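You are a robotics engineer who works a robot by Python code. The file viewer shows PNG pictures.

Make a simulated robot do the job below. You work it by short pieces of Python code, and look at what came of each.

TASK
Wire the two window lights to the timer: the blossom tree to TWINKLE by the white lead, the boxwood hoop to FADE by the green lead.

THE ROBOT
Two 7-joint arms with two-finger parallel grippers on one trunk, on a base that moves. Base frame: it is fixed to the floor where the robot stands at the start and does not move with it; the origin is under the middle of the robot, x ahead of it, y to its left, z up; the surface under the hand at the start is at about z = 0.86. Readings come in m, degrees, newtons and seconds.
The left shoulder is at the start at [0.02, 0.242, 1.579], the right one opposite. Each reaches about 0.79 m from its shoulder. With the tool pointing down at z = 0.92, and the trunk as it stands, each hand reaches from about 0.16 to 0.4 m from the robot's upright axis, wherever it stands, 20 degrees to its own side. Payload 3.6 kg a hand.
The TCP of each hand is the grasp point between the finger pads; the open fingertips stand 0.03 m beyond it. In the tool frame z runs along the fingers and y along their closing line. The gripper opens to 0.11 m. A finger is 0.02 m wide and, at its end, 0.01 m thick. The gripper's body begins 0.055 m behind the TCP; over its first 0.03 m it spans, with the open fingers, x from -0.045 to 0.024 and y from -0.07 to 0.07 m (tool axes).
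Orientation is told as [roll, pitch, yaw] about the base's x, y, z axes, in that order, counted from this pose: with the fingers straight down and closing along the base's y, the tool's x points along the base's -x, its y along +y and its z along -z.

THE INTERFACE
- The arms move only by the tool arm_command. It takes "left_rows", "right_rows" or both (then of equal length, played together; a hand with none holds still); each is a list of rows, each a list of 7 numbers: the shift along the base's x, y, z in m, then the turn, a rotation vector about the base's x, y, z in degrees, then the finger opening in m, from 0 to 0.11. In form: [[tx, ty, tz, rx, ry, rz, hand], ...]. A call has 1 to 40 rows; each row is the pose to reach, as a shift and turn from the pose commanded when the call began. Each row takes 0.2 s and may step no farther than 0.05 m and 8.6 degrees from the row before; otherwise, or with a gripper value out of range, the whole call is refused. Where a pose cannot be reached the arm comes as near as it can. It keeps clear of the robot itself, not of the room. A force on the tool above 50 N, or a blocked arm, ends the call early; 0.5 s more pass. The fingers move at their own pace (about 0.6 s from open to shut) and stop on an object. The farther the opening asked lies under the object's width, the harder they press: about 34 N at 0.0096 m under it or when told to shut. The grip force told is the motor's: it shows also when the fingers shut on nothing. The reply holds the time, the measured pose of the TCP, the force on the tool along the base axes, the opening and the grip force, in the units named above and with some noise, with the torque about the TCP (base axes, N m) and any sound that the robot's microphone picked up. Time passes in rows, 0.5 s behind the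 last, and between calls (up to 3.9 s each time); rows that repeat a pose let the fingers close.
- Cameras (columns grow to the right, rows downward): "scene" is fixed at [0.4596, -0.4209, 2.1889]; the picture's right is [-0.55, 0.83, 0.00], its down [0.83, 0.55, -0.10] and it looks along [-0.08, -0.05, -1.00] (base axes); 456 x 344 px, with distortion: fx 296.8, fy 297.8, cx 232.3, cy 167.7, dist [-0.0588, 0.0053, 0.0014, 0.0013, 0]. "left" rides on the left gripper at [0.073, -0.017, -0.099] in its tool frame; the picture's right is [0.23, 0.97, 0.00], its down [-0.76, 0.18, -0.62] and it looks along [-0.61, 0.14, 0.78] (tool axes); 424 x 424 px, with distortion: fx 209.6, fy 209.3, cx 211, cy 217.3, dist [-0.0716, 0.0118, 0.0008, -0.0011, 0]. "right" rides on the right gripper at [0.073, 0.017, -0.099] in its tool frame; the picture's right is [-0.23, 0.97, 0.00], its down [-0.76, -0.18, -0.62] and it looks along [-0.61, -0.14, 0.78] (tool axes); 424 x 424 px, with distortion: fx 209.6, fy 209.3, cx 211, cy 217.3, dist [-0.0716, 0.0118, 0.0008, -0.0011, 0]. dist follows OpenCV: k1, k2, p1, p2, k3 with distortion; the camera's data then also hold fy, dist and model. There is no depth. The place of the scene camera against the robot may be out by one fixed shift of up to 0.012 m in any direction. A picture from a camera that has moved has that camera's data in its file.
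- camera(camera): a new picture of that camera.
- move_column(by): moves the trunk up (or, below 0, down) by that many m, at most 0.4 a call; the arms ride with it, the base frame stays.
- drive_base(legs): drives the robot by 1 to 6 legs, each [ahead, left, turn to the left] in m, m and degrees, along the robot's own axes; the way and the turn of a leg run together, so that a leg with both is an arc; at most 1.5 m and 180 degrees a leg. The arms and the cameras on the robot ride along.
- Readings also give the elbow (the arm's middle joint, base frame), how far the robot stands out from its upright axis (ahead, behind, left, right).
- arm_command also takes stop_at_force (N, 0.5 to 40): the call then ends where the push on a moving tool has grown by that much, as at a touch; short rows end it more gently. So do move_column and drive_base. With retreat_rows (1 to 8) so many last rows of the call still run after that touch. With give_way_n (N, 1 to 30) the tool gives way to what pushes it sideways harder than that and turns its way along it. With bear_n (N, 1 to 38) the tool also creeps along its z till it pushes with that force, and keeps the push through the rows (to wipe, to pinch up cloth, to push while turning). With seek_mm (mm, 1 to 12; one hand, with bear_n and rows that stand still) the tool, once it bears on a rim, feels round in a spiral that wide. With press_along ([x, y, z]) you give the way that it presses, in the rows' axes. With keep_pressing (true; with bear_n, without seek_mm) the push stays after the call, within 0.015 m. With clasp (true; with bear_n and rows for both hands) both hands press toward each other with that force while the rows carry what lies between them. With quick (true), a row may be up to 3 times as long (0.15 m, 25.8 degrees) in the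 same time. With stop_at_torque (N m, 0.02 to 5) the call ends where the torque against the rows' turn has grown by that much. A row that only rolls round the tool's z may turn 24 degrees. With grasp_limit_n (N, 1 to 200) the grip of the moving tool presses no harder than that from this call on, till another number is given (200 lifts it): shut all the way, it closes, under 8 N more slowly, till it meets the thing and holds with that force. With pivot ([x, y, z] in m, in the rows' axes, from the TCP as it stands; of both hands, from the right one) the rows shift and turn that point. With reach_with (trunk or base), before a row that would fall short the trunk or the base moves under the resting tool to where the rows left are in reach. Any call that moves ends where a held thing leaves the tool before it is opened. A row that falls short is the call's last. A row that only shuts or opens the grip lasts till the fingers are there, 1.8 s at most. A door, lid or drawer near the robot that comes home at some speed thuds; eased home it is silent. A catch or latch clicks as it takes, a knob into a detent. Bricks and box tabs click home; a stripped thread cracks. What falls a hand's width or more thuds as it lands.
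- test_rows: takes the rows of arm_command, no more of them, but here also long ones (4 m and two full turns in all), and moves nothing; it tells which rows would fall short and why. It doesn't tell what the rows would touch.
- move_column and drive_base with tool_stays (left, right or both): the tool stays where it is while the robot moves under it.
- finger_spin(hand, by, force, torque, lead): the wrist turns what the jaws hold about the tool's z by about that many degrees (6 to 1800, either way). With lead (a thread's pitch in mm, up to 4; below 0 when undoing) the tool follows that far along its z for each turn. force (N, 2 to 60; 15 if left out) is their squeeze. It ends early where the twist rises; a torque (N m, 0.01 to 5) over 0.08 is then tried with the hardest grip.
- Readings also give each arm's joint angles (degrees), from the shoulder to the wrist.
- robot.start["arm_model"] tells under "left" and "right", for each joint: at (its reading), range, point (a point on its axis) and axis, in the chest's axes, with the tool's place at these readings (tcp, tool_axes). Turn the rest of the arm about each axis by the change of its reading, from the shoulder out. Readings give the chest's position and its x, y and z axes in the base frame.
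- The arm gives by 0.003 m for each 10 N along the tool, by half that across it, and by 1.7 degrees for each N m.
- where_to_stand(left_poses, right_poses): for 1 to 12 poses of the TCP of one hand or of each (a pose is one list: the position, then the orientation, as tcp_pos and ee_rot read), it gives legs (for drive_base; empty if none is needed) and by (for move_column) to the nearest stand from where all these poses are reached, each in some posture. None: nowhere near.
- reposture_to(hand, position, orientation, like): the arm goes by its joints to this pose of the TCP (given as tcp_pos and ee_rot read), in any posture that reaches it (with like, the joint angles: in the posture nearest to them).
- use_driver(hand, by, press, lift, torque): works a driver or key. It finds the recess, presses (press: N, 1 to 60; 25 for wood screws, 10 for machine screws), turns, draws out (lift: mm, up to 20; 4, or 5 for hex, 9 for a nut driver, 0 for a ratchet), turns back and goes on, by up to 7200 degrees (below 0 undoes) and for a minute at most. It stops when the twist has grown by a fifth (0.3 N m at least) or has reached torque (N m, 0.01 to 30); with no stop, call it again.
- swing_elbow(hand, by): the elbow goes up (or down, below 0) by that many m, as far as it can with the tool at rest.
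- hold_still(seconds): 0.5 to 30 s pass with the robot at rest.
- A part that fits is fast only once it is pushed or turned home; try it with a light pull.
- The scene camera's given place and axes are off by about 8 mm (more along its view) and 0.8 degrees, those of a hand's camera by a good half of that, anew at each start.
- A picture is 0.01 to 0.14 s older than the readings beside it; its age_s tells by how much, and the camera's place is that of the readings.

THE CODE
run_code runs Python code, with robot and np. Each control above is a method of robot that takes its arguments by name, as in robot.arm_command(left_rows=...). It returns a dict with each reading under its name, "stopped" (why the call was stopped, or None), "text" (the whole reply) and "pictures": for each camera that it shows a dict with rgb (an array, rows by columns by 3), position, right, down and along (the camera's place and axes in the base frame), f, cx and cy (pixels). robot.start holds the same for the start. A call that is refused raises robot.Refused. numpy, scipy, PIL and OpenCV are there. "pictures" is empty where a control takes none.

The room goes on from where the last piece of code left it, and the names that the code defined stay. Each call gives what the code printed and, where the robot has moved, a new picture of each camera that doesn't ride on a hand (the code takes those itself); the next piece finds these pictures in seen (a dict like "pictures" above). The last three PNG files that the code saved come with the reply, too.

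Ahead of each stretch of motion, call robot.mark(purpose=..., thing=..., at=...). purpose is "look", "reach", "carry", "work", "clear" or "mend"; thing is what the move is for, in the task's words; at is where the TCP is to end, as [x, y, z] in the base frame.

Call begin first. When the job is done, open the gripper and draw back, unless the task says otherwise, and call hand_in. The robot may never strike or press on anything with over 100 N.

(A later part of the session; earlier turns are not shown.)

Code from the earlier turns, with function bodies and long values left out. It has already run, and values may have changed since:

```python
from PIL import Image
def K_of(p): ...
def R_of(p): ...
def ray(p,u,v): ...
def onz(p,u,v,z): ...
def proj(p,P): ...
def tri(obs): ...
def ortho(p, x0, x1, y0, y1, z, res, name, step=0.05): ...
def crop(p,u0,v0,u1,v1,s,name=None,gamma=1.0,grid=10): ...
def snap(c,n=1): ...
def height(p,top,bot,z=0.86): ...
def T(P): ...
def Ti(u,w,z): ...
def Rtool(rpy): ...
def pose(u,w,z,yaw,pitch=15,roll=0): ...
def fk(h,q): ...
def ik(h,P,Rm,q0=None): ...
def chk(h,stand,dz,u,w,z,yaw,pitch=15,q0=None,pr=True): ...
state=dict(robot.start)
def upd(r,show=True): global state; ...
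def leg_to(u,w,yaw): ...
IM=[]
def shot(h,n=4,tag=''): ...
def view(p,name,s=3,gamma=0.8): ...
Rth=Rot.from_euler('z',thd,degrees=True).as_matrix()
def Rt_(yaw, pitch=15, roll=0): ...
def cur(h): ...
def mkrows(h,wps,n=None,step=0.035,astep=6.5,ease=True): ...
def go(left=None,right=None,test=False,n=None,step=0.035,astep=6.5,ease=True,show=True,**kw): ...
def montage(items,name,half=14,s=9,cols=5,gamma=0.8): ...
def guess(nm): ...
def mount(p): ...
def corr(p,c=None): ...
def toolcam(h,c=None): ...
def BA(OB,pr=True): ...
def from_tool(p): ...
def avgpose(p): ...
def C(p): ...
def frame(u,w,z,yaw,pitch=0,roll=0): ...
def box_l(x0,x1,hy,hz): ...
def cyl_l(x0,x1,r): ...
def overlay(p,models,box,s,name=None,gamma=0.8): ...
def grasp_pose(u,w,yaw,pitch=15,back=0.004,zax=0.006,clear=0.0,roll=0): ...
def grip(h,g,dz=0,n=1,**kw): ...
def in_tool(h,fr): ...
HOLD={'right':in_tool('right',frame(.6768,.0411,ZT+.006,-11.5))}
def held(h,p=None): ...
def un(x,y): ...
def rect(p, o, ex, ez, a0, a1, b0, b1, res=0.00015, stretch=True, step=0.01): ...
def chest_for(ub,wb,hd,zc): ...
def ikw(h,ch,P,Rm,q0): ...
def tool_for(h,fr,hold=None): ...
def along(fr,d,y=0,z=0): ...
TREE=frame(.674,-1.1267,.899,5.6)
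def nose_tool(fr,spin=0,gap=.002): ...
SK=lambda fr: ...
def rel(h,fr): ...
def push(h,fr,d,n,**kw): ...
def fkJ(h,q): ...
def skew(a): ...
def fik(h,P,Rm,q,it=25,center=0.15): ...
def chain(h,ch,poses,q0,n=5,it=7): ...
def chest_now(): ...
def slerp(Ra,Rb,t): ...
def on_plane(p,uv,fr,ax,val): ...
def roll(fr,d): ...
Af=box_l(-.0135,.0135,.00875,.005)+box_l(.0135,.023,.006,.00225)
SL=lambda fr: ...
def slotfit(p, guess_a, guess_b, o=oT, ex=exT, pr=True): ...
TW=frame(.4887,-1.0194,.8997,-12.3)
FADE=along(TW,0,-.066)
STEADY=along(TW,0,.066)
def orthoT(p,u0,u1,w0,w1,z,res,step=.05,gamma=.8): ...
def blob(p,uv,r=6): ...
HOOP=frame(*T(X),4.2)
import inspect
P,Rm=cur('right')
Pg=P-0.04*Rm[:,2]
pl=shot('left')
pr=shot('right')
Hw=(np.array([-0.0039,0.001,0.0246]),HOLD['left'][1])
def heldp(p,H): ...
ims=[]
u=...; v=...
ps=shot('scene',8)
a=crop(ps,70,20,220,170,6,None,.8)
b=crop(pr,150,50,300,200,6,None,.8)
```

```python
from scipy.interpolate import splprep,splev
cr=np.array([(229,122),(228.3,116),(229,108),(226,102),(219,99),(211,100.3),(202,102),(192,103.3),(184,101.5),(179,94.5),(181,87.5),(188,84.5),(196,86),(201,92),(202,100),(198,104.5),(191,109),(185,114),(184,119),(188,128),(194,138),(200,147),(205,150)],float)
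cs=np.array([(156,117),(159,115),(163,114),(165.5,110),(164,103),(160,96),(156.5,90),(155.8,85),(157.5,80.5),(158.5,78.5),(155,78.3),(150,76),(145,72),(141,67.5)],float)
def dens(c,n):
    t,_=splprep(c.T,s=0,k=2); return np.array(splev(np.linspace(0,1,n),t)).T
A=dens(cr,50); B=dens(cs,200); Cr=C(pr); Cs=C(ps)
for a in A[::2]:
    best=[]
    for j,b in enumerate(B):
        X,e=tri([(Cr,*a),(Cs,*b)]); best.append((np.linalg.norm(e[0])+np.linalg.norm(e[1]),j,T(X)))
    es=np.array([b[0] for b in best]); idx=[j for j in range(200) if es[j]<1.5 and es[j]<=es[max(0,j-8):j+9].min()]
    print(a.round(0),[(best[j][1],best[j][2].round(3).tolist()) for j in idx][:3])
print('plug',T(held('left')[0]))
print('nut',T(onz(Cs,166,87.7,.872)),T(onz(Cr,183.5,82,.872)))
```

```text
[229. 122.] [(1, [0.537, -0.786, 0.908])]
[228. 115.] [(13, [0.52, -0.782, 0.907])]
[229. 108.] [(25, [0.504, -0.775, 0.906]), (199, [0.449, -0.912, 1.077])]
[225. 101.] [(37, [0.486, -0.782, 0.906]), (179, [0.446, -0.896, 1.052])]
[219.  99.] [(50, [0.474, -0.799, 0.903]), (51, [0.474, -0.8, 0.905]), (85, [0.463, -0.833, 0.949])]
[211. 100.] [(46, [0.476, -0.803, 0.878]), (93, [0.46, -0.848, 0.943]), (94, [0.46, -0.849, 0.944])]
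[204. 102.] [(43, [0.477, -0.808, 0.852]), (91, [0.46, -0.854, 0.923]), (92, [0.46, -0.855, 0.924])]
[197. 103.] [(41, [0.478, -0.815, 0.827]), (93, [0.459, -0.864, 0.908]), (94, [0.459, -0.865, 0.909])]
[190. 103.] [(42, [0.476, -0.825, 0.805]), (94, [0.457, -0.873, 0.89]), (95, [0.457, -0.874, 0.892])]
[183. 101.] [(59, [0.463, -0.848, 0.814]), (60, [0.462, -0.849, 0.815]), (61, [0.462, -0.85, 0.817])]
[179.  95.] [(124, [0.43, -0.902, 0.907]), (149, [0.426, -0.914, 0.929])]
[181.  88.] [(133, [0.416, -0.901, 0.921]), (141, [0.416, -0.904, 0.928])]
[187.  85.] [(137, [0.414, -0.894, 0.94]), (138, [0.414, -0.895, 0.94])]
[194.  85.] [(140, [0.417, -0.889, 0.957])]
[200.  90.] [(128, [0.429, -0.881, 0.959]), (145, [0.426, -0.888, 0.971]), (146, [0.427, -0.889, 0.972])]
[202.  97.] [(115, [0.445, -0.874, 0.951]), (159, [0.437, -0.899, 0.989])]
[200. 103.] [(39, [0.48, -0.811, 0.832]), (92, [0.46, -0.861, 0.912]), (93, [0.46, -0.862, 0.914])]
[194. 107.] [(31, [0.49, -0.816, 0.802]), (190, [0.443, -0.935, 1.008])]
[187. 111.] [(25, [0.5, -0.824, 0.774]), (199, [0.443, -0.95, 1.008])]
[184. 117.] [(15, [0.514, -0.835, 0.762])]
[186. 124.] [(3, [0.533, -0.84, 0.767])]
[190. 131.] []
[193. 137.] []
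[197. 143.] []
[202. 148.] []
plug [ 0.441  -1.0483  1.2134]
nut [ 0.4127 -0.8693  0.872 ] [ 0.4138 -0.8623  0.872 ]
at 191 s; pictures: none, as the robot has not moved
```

```python
for i in (48,50,52,54): print(i,T(IM[i]['tcp']).round(3),IM[i]['rot'],T(IM[i]['position']).round(3))
Image.fromarray(np.vstack([np.hstack([crop(IM[i],0,0,424,424,2,None,.8,50) for i in (49,50)])])).save('a.png')
Pa,Ra=tool_for('left',along(FADE,-.031)); print('approach tcp',T(Pa).round(4))
Pb,Rb=tool_for('left',along(FADE,-.048,0,.03)); print(T(Pb).round(4))
DZ=.184
L=[(Pb+[0,0,DZ],Rb,0)]
Rr=[(Ti(.46,-1.28,1.03+DZ),Rt_(20,22,12),.03)]
t=go(left=L,right=Rr,test=True)
ch=chest_now(); 
cl=chain('left',ch,[(L[0][0],Rb)],state['left_joint angles'],10); cr_=chain('right',ch,[Rr[0][:2]],state['right_joint angles'],10); print(cl,cr_)
ch2=chest_for(.046,-1.038,0,1.313)
print(chain('left',ch2,[(Pb,Rb),(Pa,Ra),tool_for('left',along(FADE,-.011))],cl[0][2]))
print(chain('right',ch2,[(Rr[0][0]-[0,0,DZ],Rr[0][1])],cr_[0][2]))
```

```text
48 [ 0.5   -1.188  1.032] [ 13.  -21.7   2.4] [ 0.4   -1.219  1.098]
50 [ 0.5   -1.188  1.032] [ 13.  -21.7   2.4] [ 0.4   -1.219  1.098]
52 [ 0.5   -1.188  1.033] [ 13.  -21.7   2.4] [ 0.4   -1.219  1.098]
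54 [ 0.498 -1.188  1.033] [ 13.  -21.8   2.4] [ 0.399 -1.219  1.098]
approach tcp [ 0.4331 -1.0757  0.9226]
[ 0.4165 -1.0721  0.9526]
19 rows: every row is in reach
[(0.0, 33, [55, 10, -85, 99, 76, -108, 109], [0.33, -0.77, 1.32])] [(0.0, 11, [15, 9, 5, 119, 146, 153, 109], [0.18, -1.33, 1.21])]
[(0.0, 32, [58, 9, -87, 101, 76, -110, 113], [0.35, -0.77, 1.13]), (0.0, 31, [56, 8, -87, 94, 71, -104, 106], [0.34, -0.78, 1.12]), (0.0, 29, [56, 6, -85, 90, 71, -102, 102], [0.34, -0.79, 1.12])]
[(0.0, 7, [16, 10, 6, 122, 144, 157, 107], [0.18, -1.33, 1.02])]
at 191 s; pictures: scene, a.png
```

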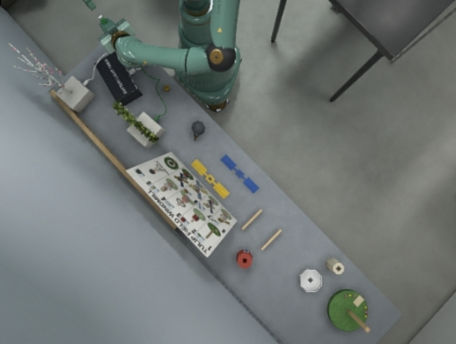

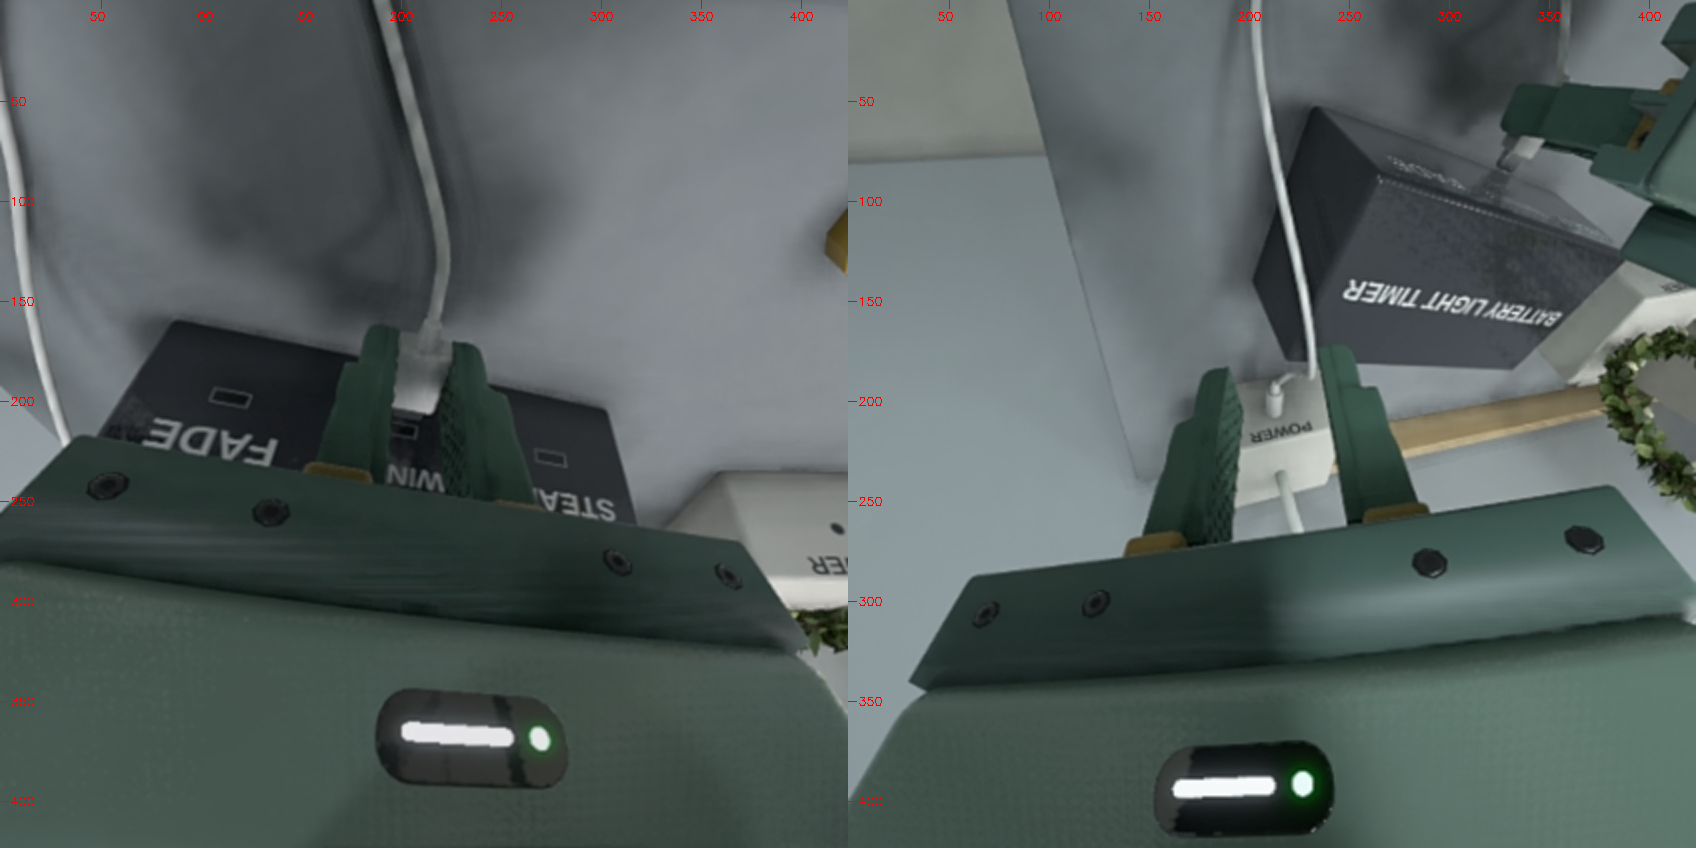

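```python
Rr=[(Ti(.48,-1.265,1.03+DZ),Rt_(20,22,12),.03)]
t=go(left=L,right=Rr,test=True)
if 'every row' in t:
    robot.mark(purpose='carry',thing='flat plug of the green lead to FADE',at=list(map(float,Pa)))
    r=go(left=L,right=Rr)
    rel('left',FADE)
    pl=shot('left'); pr=shot('right')
    Image.fromarray(np.hstack([crop(pl,0,0,424,424,2,None,.8,50),crop(pr,0,0,424,424,2,None,.8,50)])).save('b.png')
```

```text
19 rows: every row is in reach
t 195.1 stopped: None
  left T [ 0.4182 -1.073   1.1355] rot [-0.7, -14.5, np.float64(-12.0)] F [-0.1  0.5  0.1] M [0.01, -0.04, 0.0] grip 0.017 34.1 q [  62   10  -93   98   78 -101  110] elb [ 0.35 -0.77  1.35]
  right T [ 0.4805 -1.2653  1.2142] rot [13.3, -21.6, np.float64(14.8)] F [-0.4  0.3  0.3] M [-0.04, -0.01, 0.0] grip 0.0304 0.1 q [ 18  11   0 114 154 145 120] elb [ 0.19 -1.34  1.21]
  base [ 0.0458 -1.0382] -0.0 chest [ 0.0506 -1.0387  1.497 ] ax [0.0061, -0.0013, 1.0] out [0.461, 0.326, 0.316, 0.356] travel [-0.61, 0.153]
  extra {"left joints allow a turn about the tool's z of": [280.0, -60.0], "right joints allow a turn about the tool's z of": [80.0, -300.0]}
   plug centre in socket frame mm [-46.3  -0.6 212.9] rpy [-0.3  0.4 -0.2] F [-0.2  0.5  0.1]
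at 195 s; pictures: scene, b.png
```

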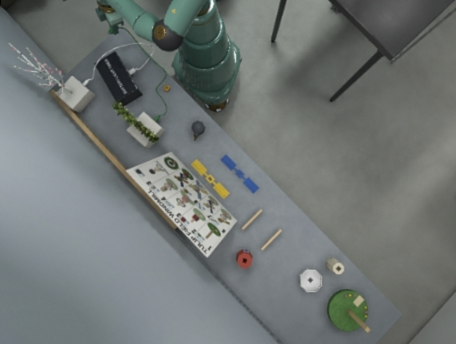

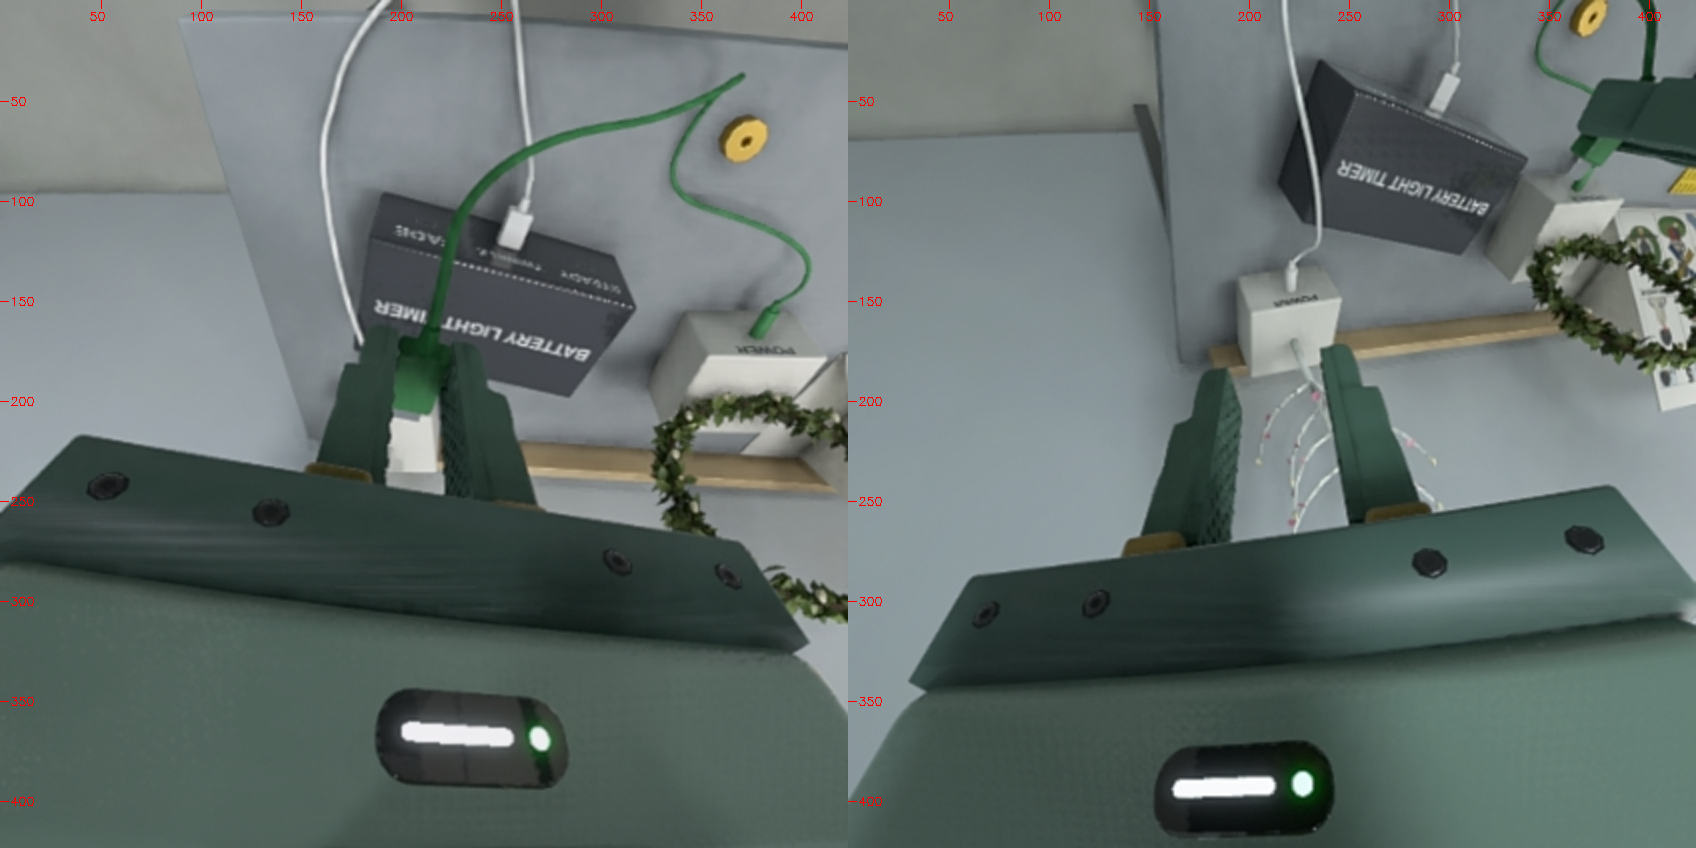

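```python
r=upd(robot.move_column(by=-DZ))
rel('left',FADE)
pl=shot('left'); pr=shot('right'); ps=shot('scene',8)
a=overlay(C(pl),[(held('left'),Af,(255,0,0)),(FADE,SL(FADE)[1] if isinstance(SL(FADE),tuple) else SL(FADE),(0,255,255))],(0,0,424,424),2) if False else crop(pl,0,0,424,424,2,None,.8,50)
Image.fromarray(np.hstack([a,crop(pr,0,0,424,424,2,None,.8,50)])).save('b.png')
crop(ps,70,20,220,170,6,'a.png',.8)
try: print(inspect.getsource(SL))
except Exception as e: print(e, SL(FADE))
```

```text
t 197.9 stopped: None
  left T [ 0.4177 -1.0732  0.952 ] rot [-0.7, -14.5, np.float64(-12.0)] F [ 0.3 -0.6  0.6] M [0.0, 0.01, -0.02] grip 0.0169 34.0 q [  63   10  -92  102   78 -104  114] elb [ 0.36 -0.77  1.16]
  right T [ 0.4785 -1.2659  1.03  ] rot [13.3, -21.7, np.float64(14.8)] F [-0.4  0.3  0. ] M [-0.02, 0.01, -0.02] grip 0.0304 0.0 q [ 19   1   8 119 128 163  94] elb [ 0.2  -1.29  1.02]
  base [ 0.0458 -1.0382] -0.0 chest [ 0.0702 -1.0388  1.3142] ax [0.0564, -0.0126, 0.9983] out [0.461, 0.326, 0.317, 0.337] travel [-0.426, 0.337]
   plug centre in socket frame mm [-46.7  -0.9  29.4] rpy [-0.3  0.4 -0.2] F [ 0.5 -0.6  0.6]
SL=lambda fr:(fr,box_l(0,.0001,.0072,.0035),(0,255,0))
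at 198 s; pictures: scene, b.png, a.png
```

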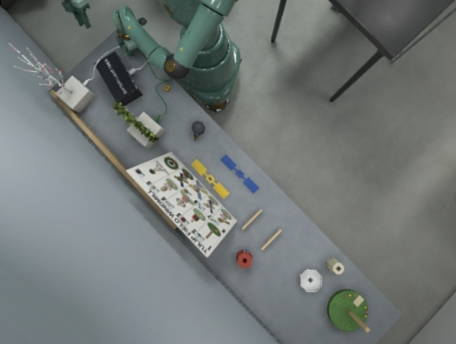

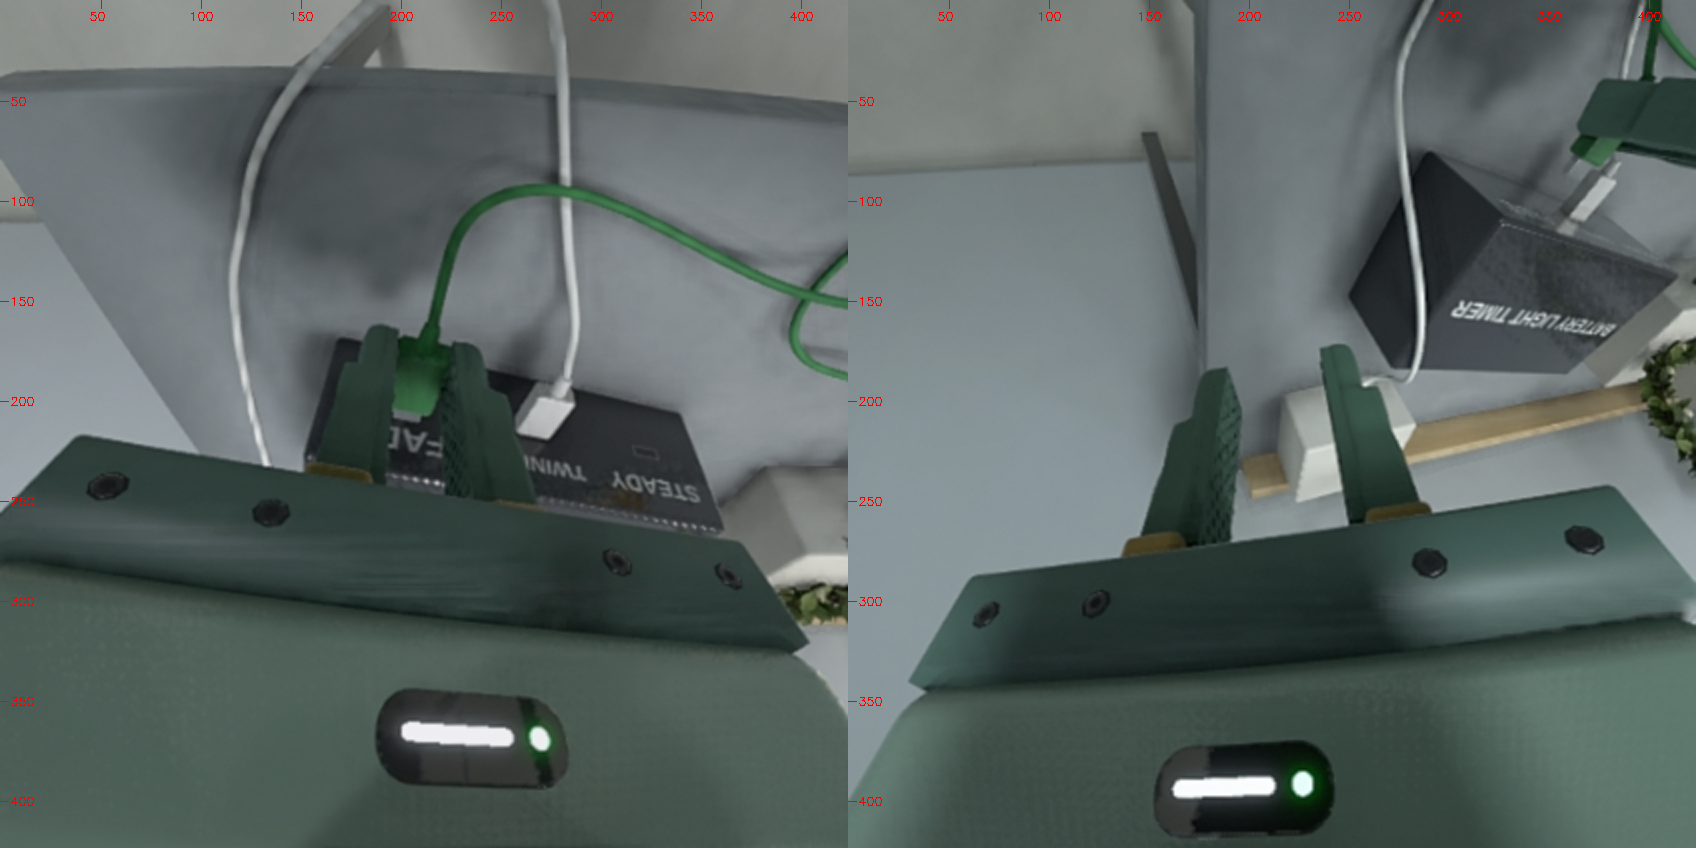

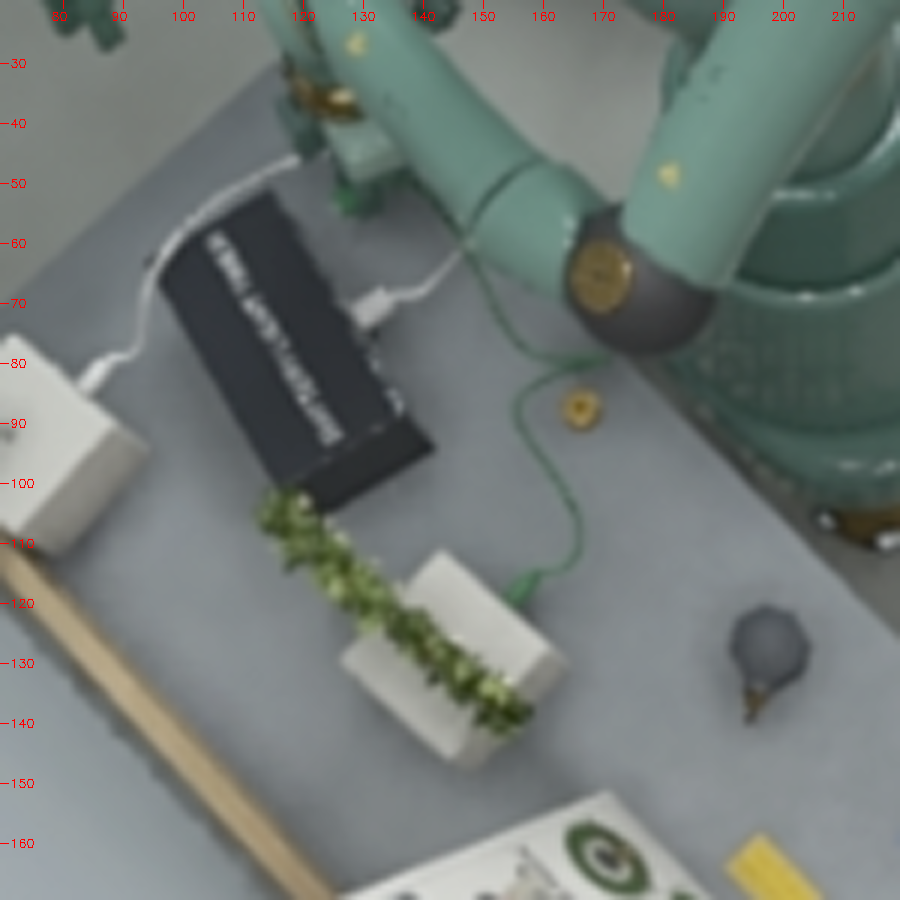

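```python
wp=along(TW,-.0125)
a=overlay(C(pl),[(held('left'),Af,(255,0,0)),SL(FADE),SL(STEADY),(wp,Af,(255,128,0))],(150,150,350,260),9,'a.png',.7)
a=overlay(C(IM[49]),[SL(FADE),SL(TW),SL(STEADY)],(90,170,300,260),9,'b.png',.7)
b=overlay(C(pr),[(held('left'),Af,(255,0,0)),SL(FADE),(wp,Af,(255,128,0))],(310,50,410,130),10,'c.png',.7)
```

```text
at 198 s; pictures: a.png, b.png, c.png
```

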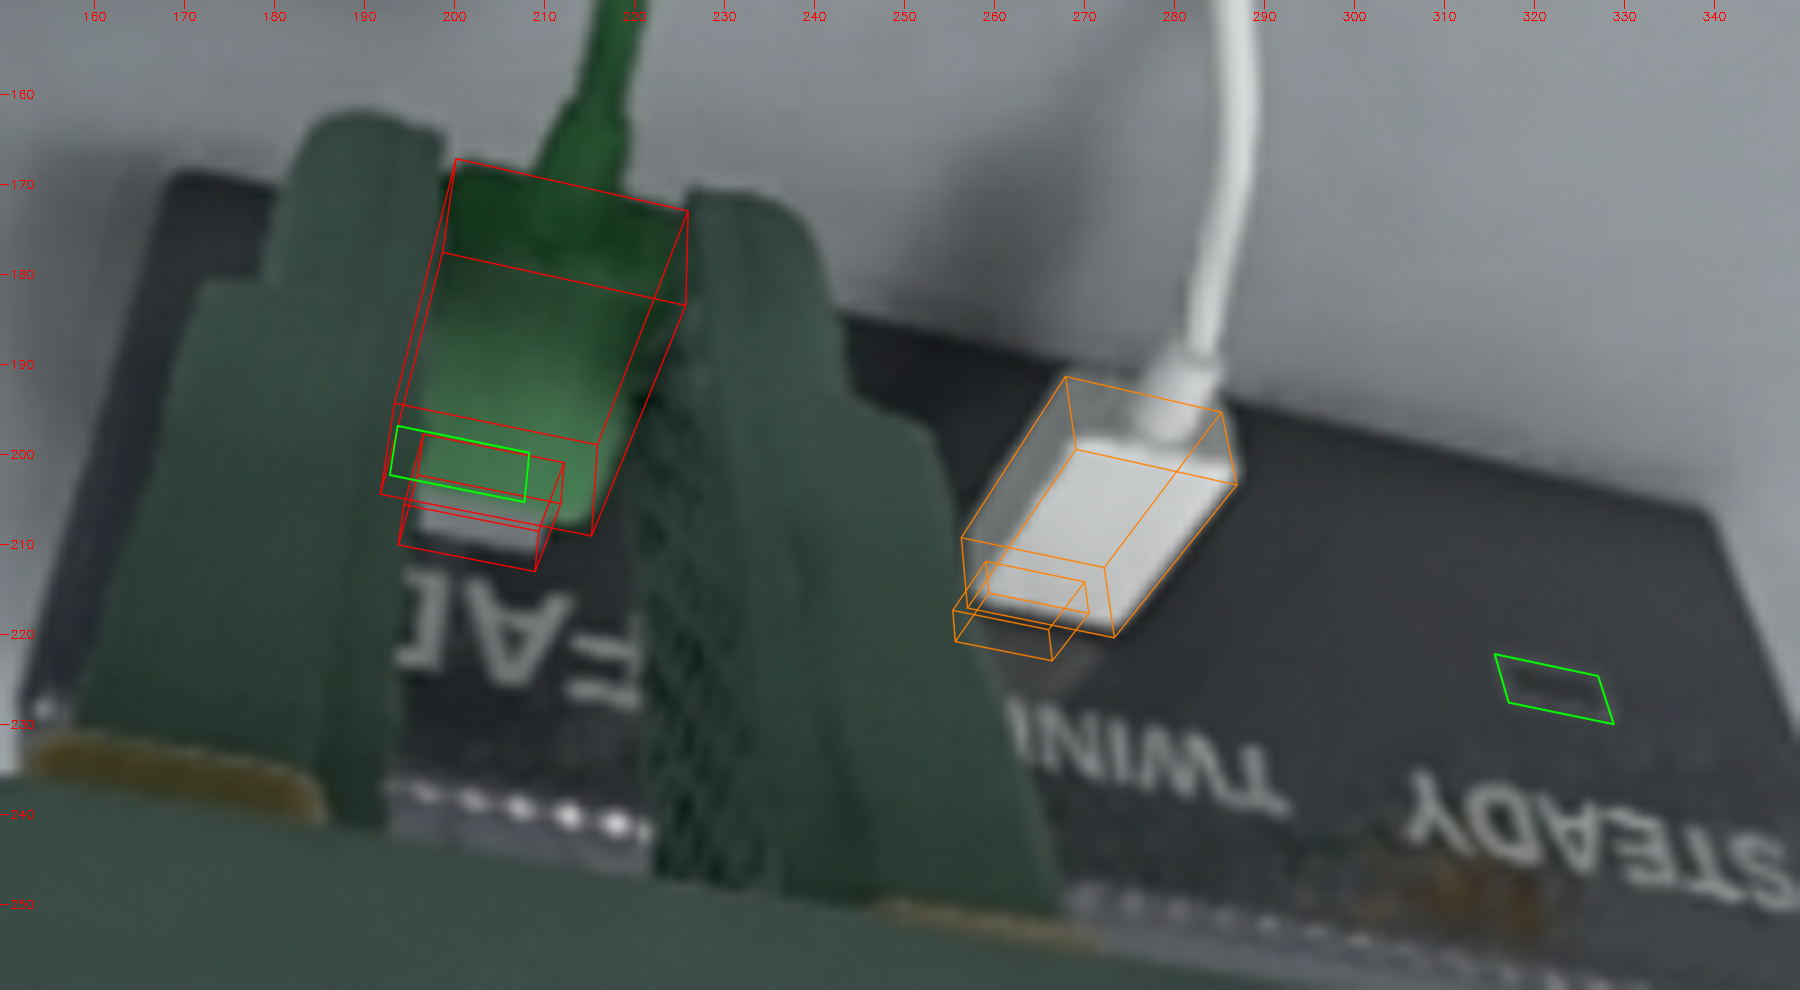

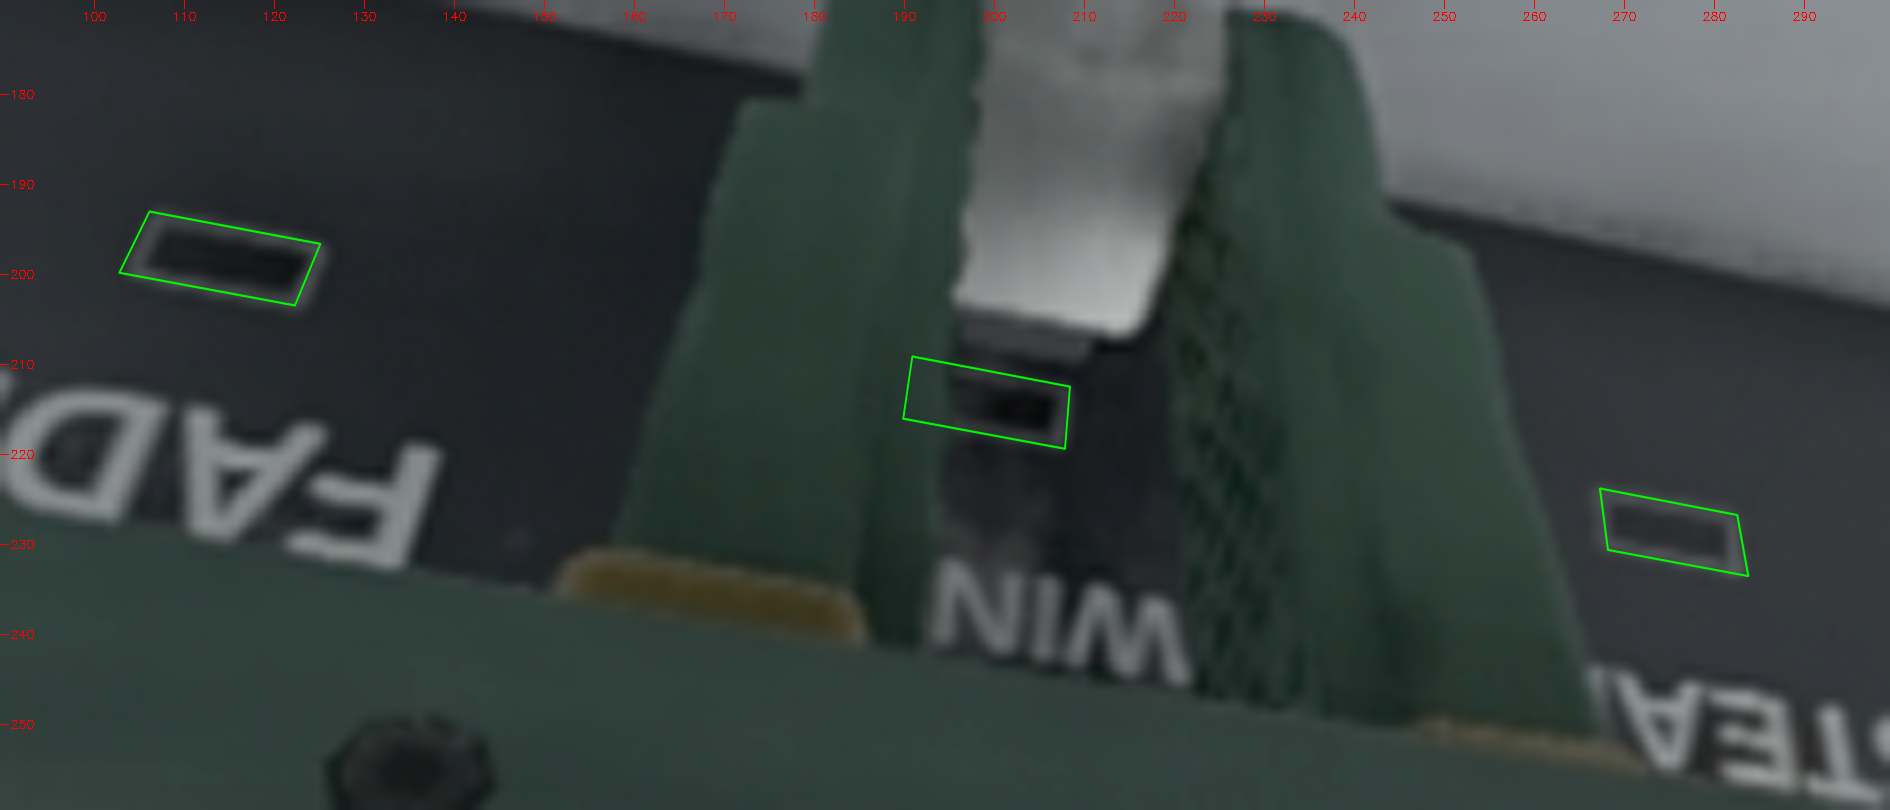

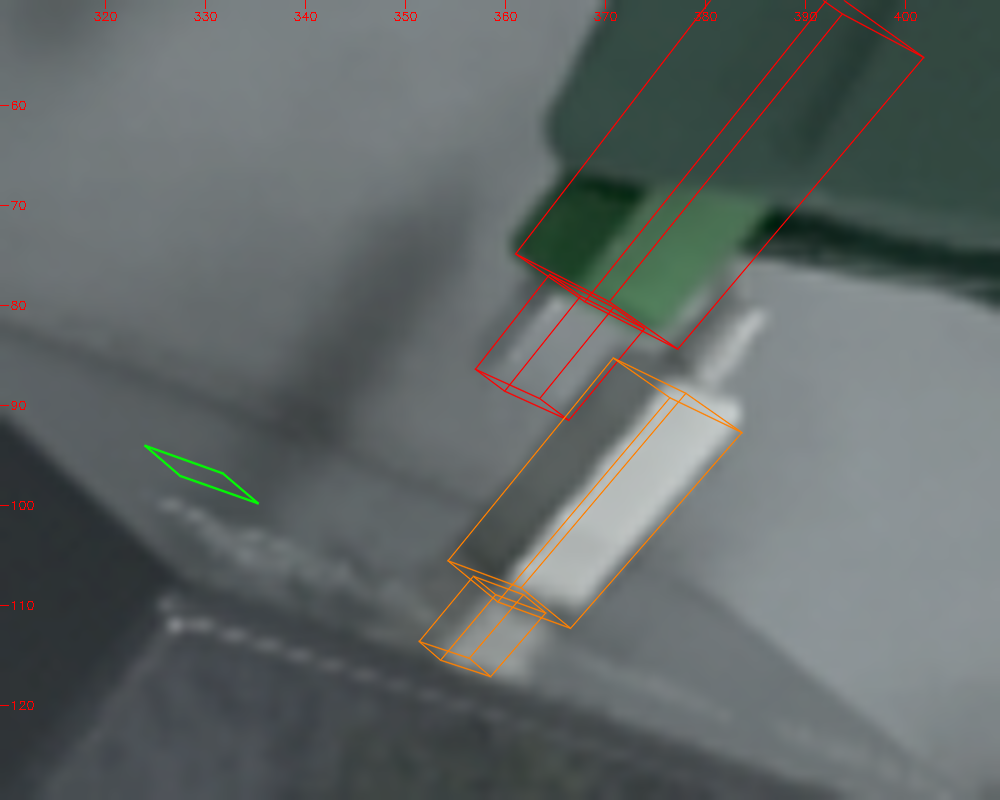

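```python
P1,R1=tool_for('left',along(FADE,-.038,.0003,.004)); P2,R2=tool_for('left',along(FADE,-.031,.0003,.0005))
r=go(left=[(P1,R1,0),(P2,R2,0)],step=.012)
rel('left',FADE)
pl=shot('left',6); pr=shot('right',6)
a=overlay(C(pl),[(held('left'),Af,(255,0,0)),SL(FADE)],(175,160,245,240),11,None,.6); a0=crop(pl,175,160,245,240,11,None,.6)
Image.fromarray(np.hstack([a0,a])).save('a.png')
b=overlay(C(pr),[(held('left'),Af,(255,0,0)),SL(FADE),(wp,Af,(255,128,0))],(310,50,390,130),10,None,.7); b0=crop(pr,310,50,390,130,10,None,.7)
Image.fromarray(np.hstack([b0,b])).save('b.png')
```

```text
t 199.3 stopped: None
  left T [ 0.4318 -1.0742  0.9207] rot [0.0, -14.8, np.float64(-12.1)] F [0.2 0.6 0.1] M [-0.04, 0.02, -0.04] grip 0.0169 33.9 q [ 61   9 -93  95  73 -99 108] elb [ 0.35 -0.78  1.14]
  right T [ 0.4804 -1.2659  1.0306] rot [13.3, -21.6, np.float64(14.8)] F [-0.2  0.2 -0.1] M [0.03, 0.03, 0.03] grip 0.0304 0.1 q [ 19   1   8 119 128 163  94] elb [ 0.2  -1.29  1.02]
  base [ 0.0458 -1.0382] -0.0 chest [ 0.0703 -1.0385  1.3136] ax [0.0569, -0.0129, 0.9983] out [0.462, 0.326, 0.314, 0.338] travel [-0.426, 0.337]
  extra {"left joints allow a turn about the tool's z of": [290.0, -90.0]}
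   plug centre in socket frame mm [-32.6   1.4  -1.9] rpy [ 0.4  0.1 -0.1] F [0.1 0.6 0.1]
at 199 s; pictures: scene, a.png, b.png
```

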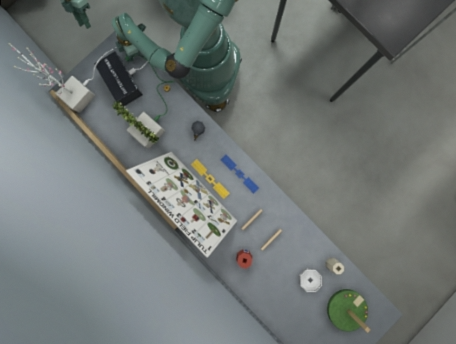

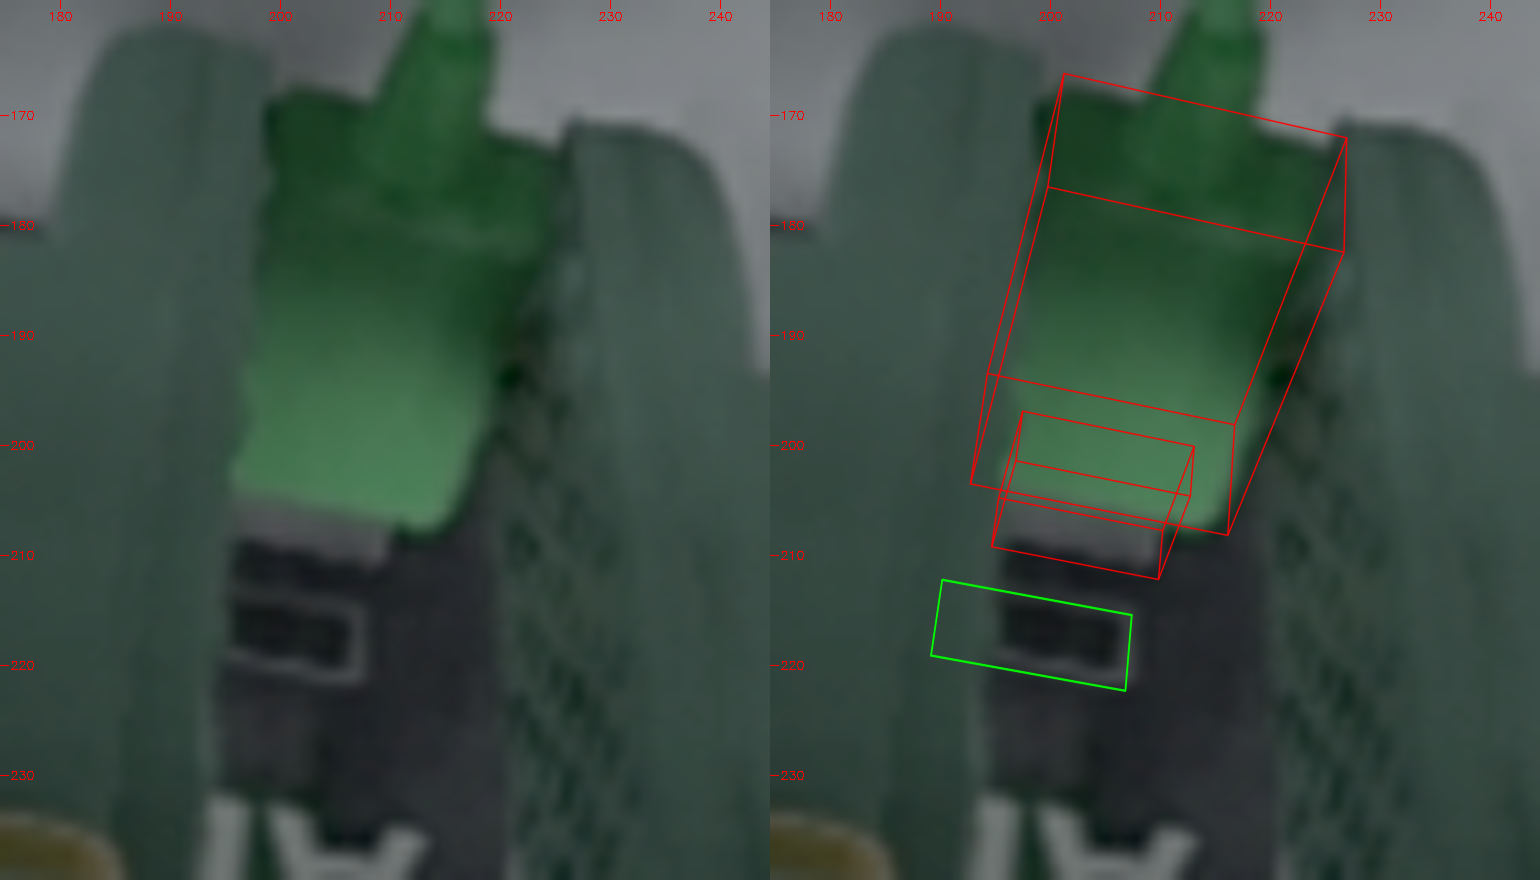

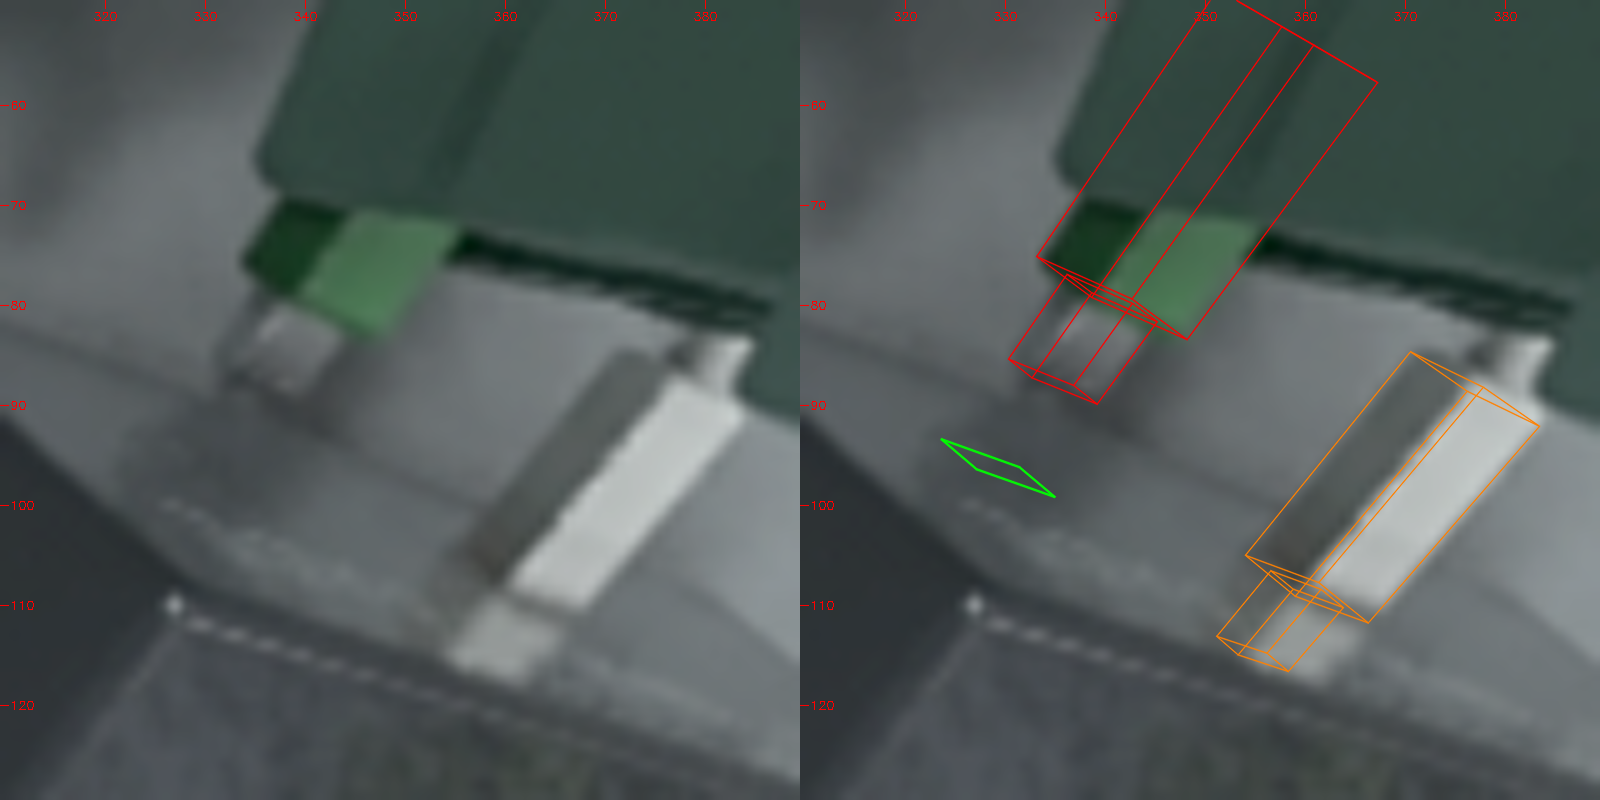

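```python
P3,R3=tool_for('left',along(FADE,-.013,.0007,.0003))
robot.mark(purpose='work',thing='flat plug of the green lead into FADE',at=list(map(float,P3)))
P2,R2=tool_for('left',along(FADE,-.0275,.0007,.0001))
r=go(left=[(P2,R2,0)],step=.003,ease=False)
d=rel('left',FADE)
if abs(d[1]-.0007)<.001 and abs(d[2]-.0003)<.0011:
    r=go(left=[(P3,R3,0)],step=.002,ease=False,stop_at_force=4)
    d=rel('left',FADE)
pl=shot('left',6); pr=shot('right',6)
a=overlay(C(pl),[(held('left'),Af,(255,0,0)),SL(FADE)],(175,160,245,240),11,None,.6); a0=crop(pl,175,160,245,240,11,None,.6)
Image.fromarray(np.hstack([a0,a])).save('a.png')
b=overlay(C(pr),[(held('left'),Af,(255,0,0)),SL(FADE),(wp,Af,(255,128,0))],(310,50,390,130),10,None,.7); b0=crop(pr,310,50,390,130,10,None,.7)
Image.fromarray(np.hstack([b0,b])).save('b.png')
```

```text
t 200.0 stopped: None
  left T [ 0.4377 -1.0763  0.924 ] rot [-0.4, -15.3, np.float64(-11.5)] F [0.3 0.2 0. ] M [0.02, -0.01, 0.01] grip 0.0169 34.1 q [ 61   8 -92  94  73 -99 108] elb [ 0.35 -0.78  1.14]
  right T [ 0.4803 -1.2659  1.0305] rot [13.3, -21.6, np.float64(14.8)] F [-0.8  0.1  0.9] M [0.02, 0.02, 0.01] grip 0.0304 0.1 q [ 19   1   8 119 128 163  94] elb [ 0.2  -1.29  1.02]
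  base [ 0.0458 -1.0382] -0.0 chest [ 0.0702 -1.0386  1.3136] ax [0.0568, -0.0129, 0.9983] out [0.461, 0.326, 0.313, 0.338] travel [-0.426, 0.337]
  extra {"left joints allow a turn about the tool's z of": [290.0, -90.0]}
   plug centre in socket frame mm [-26.2   0.5   1.5] rpy [ 0.  -0.4  0.4] F [0.2 0.2 0. ]
at 200 s; pictures: scene, a.png, b.png
```

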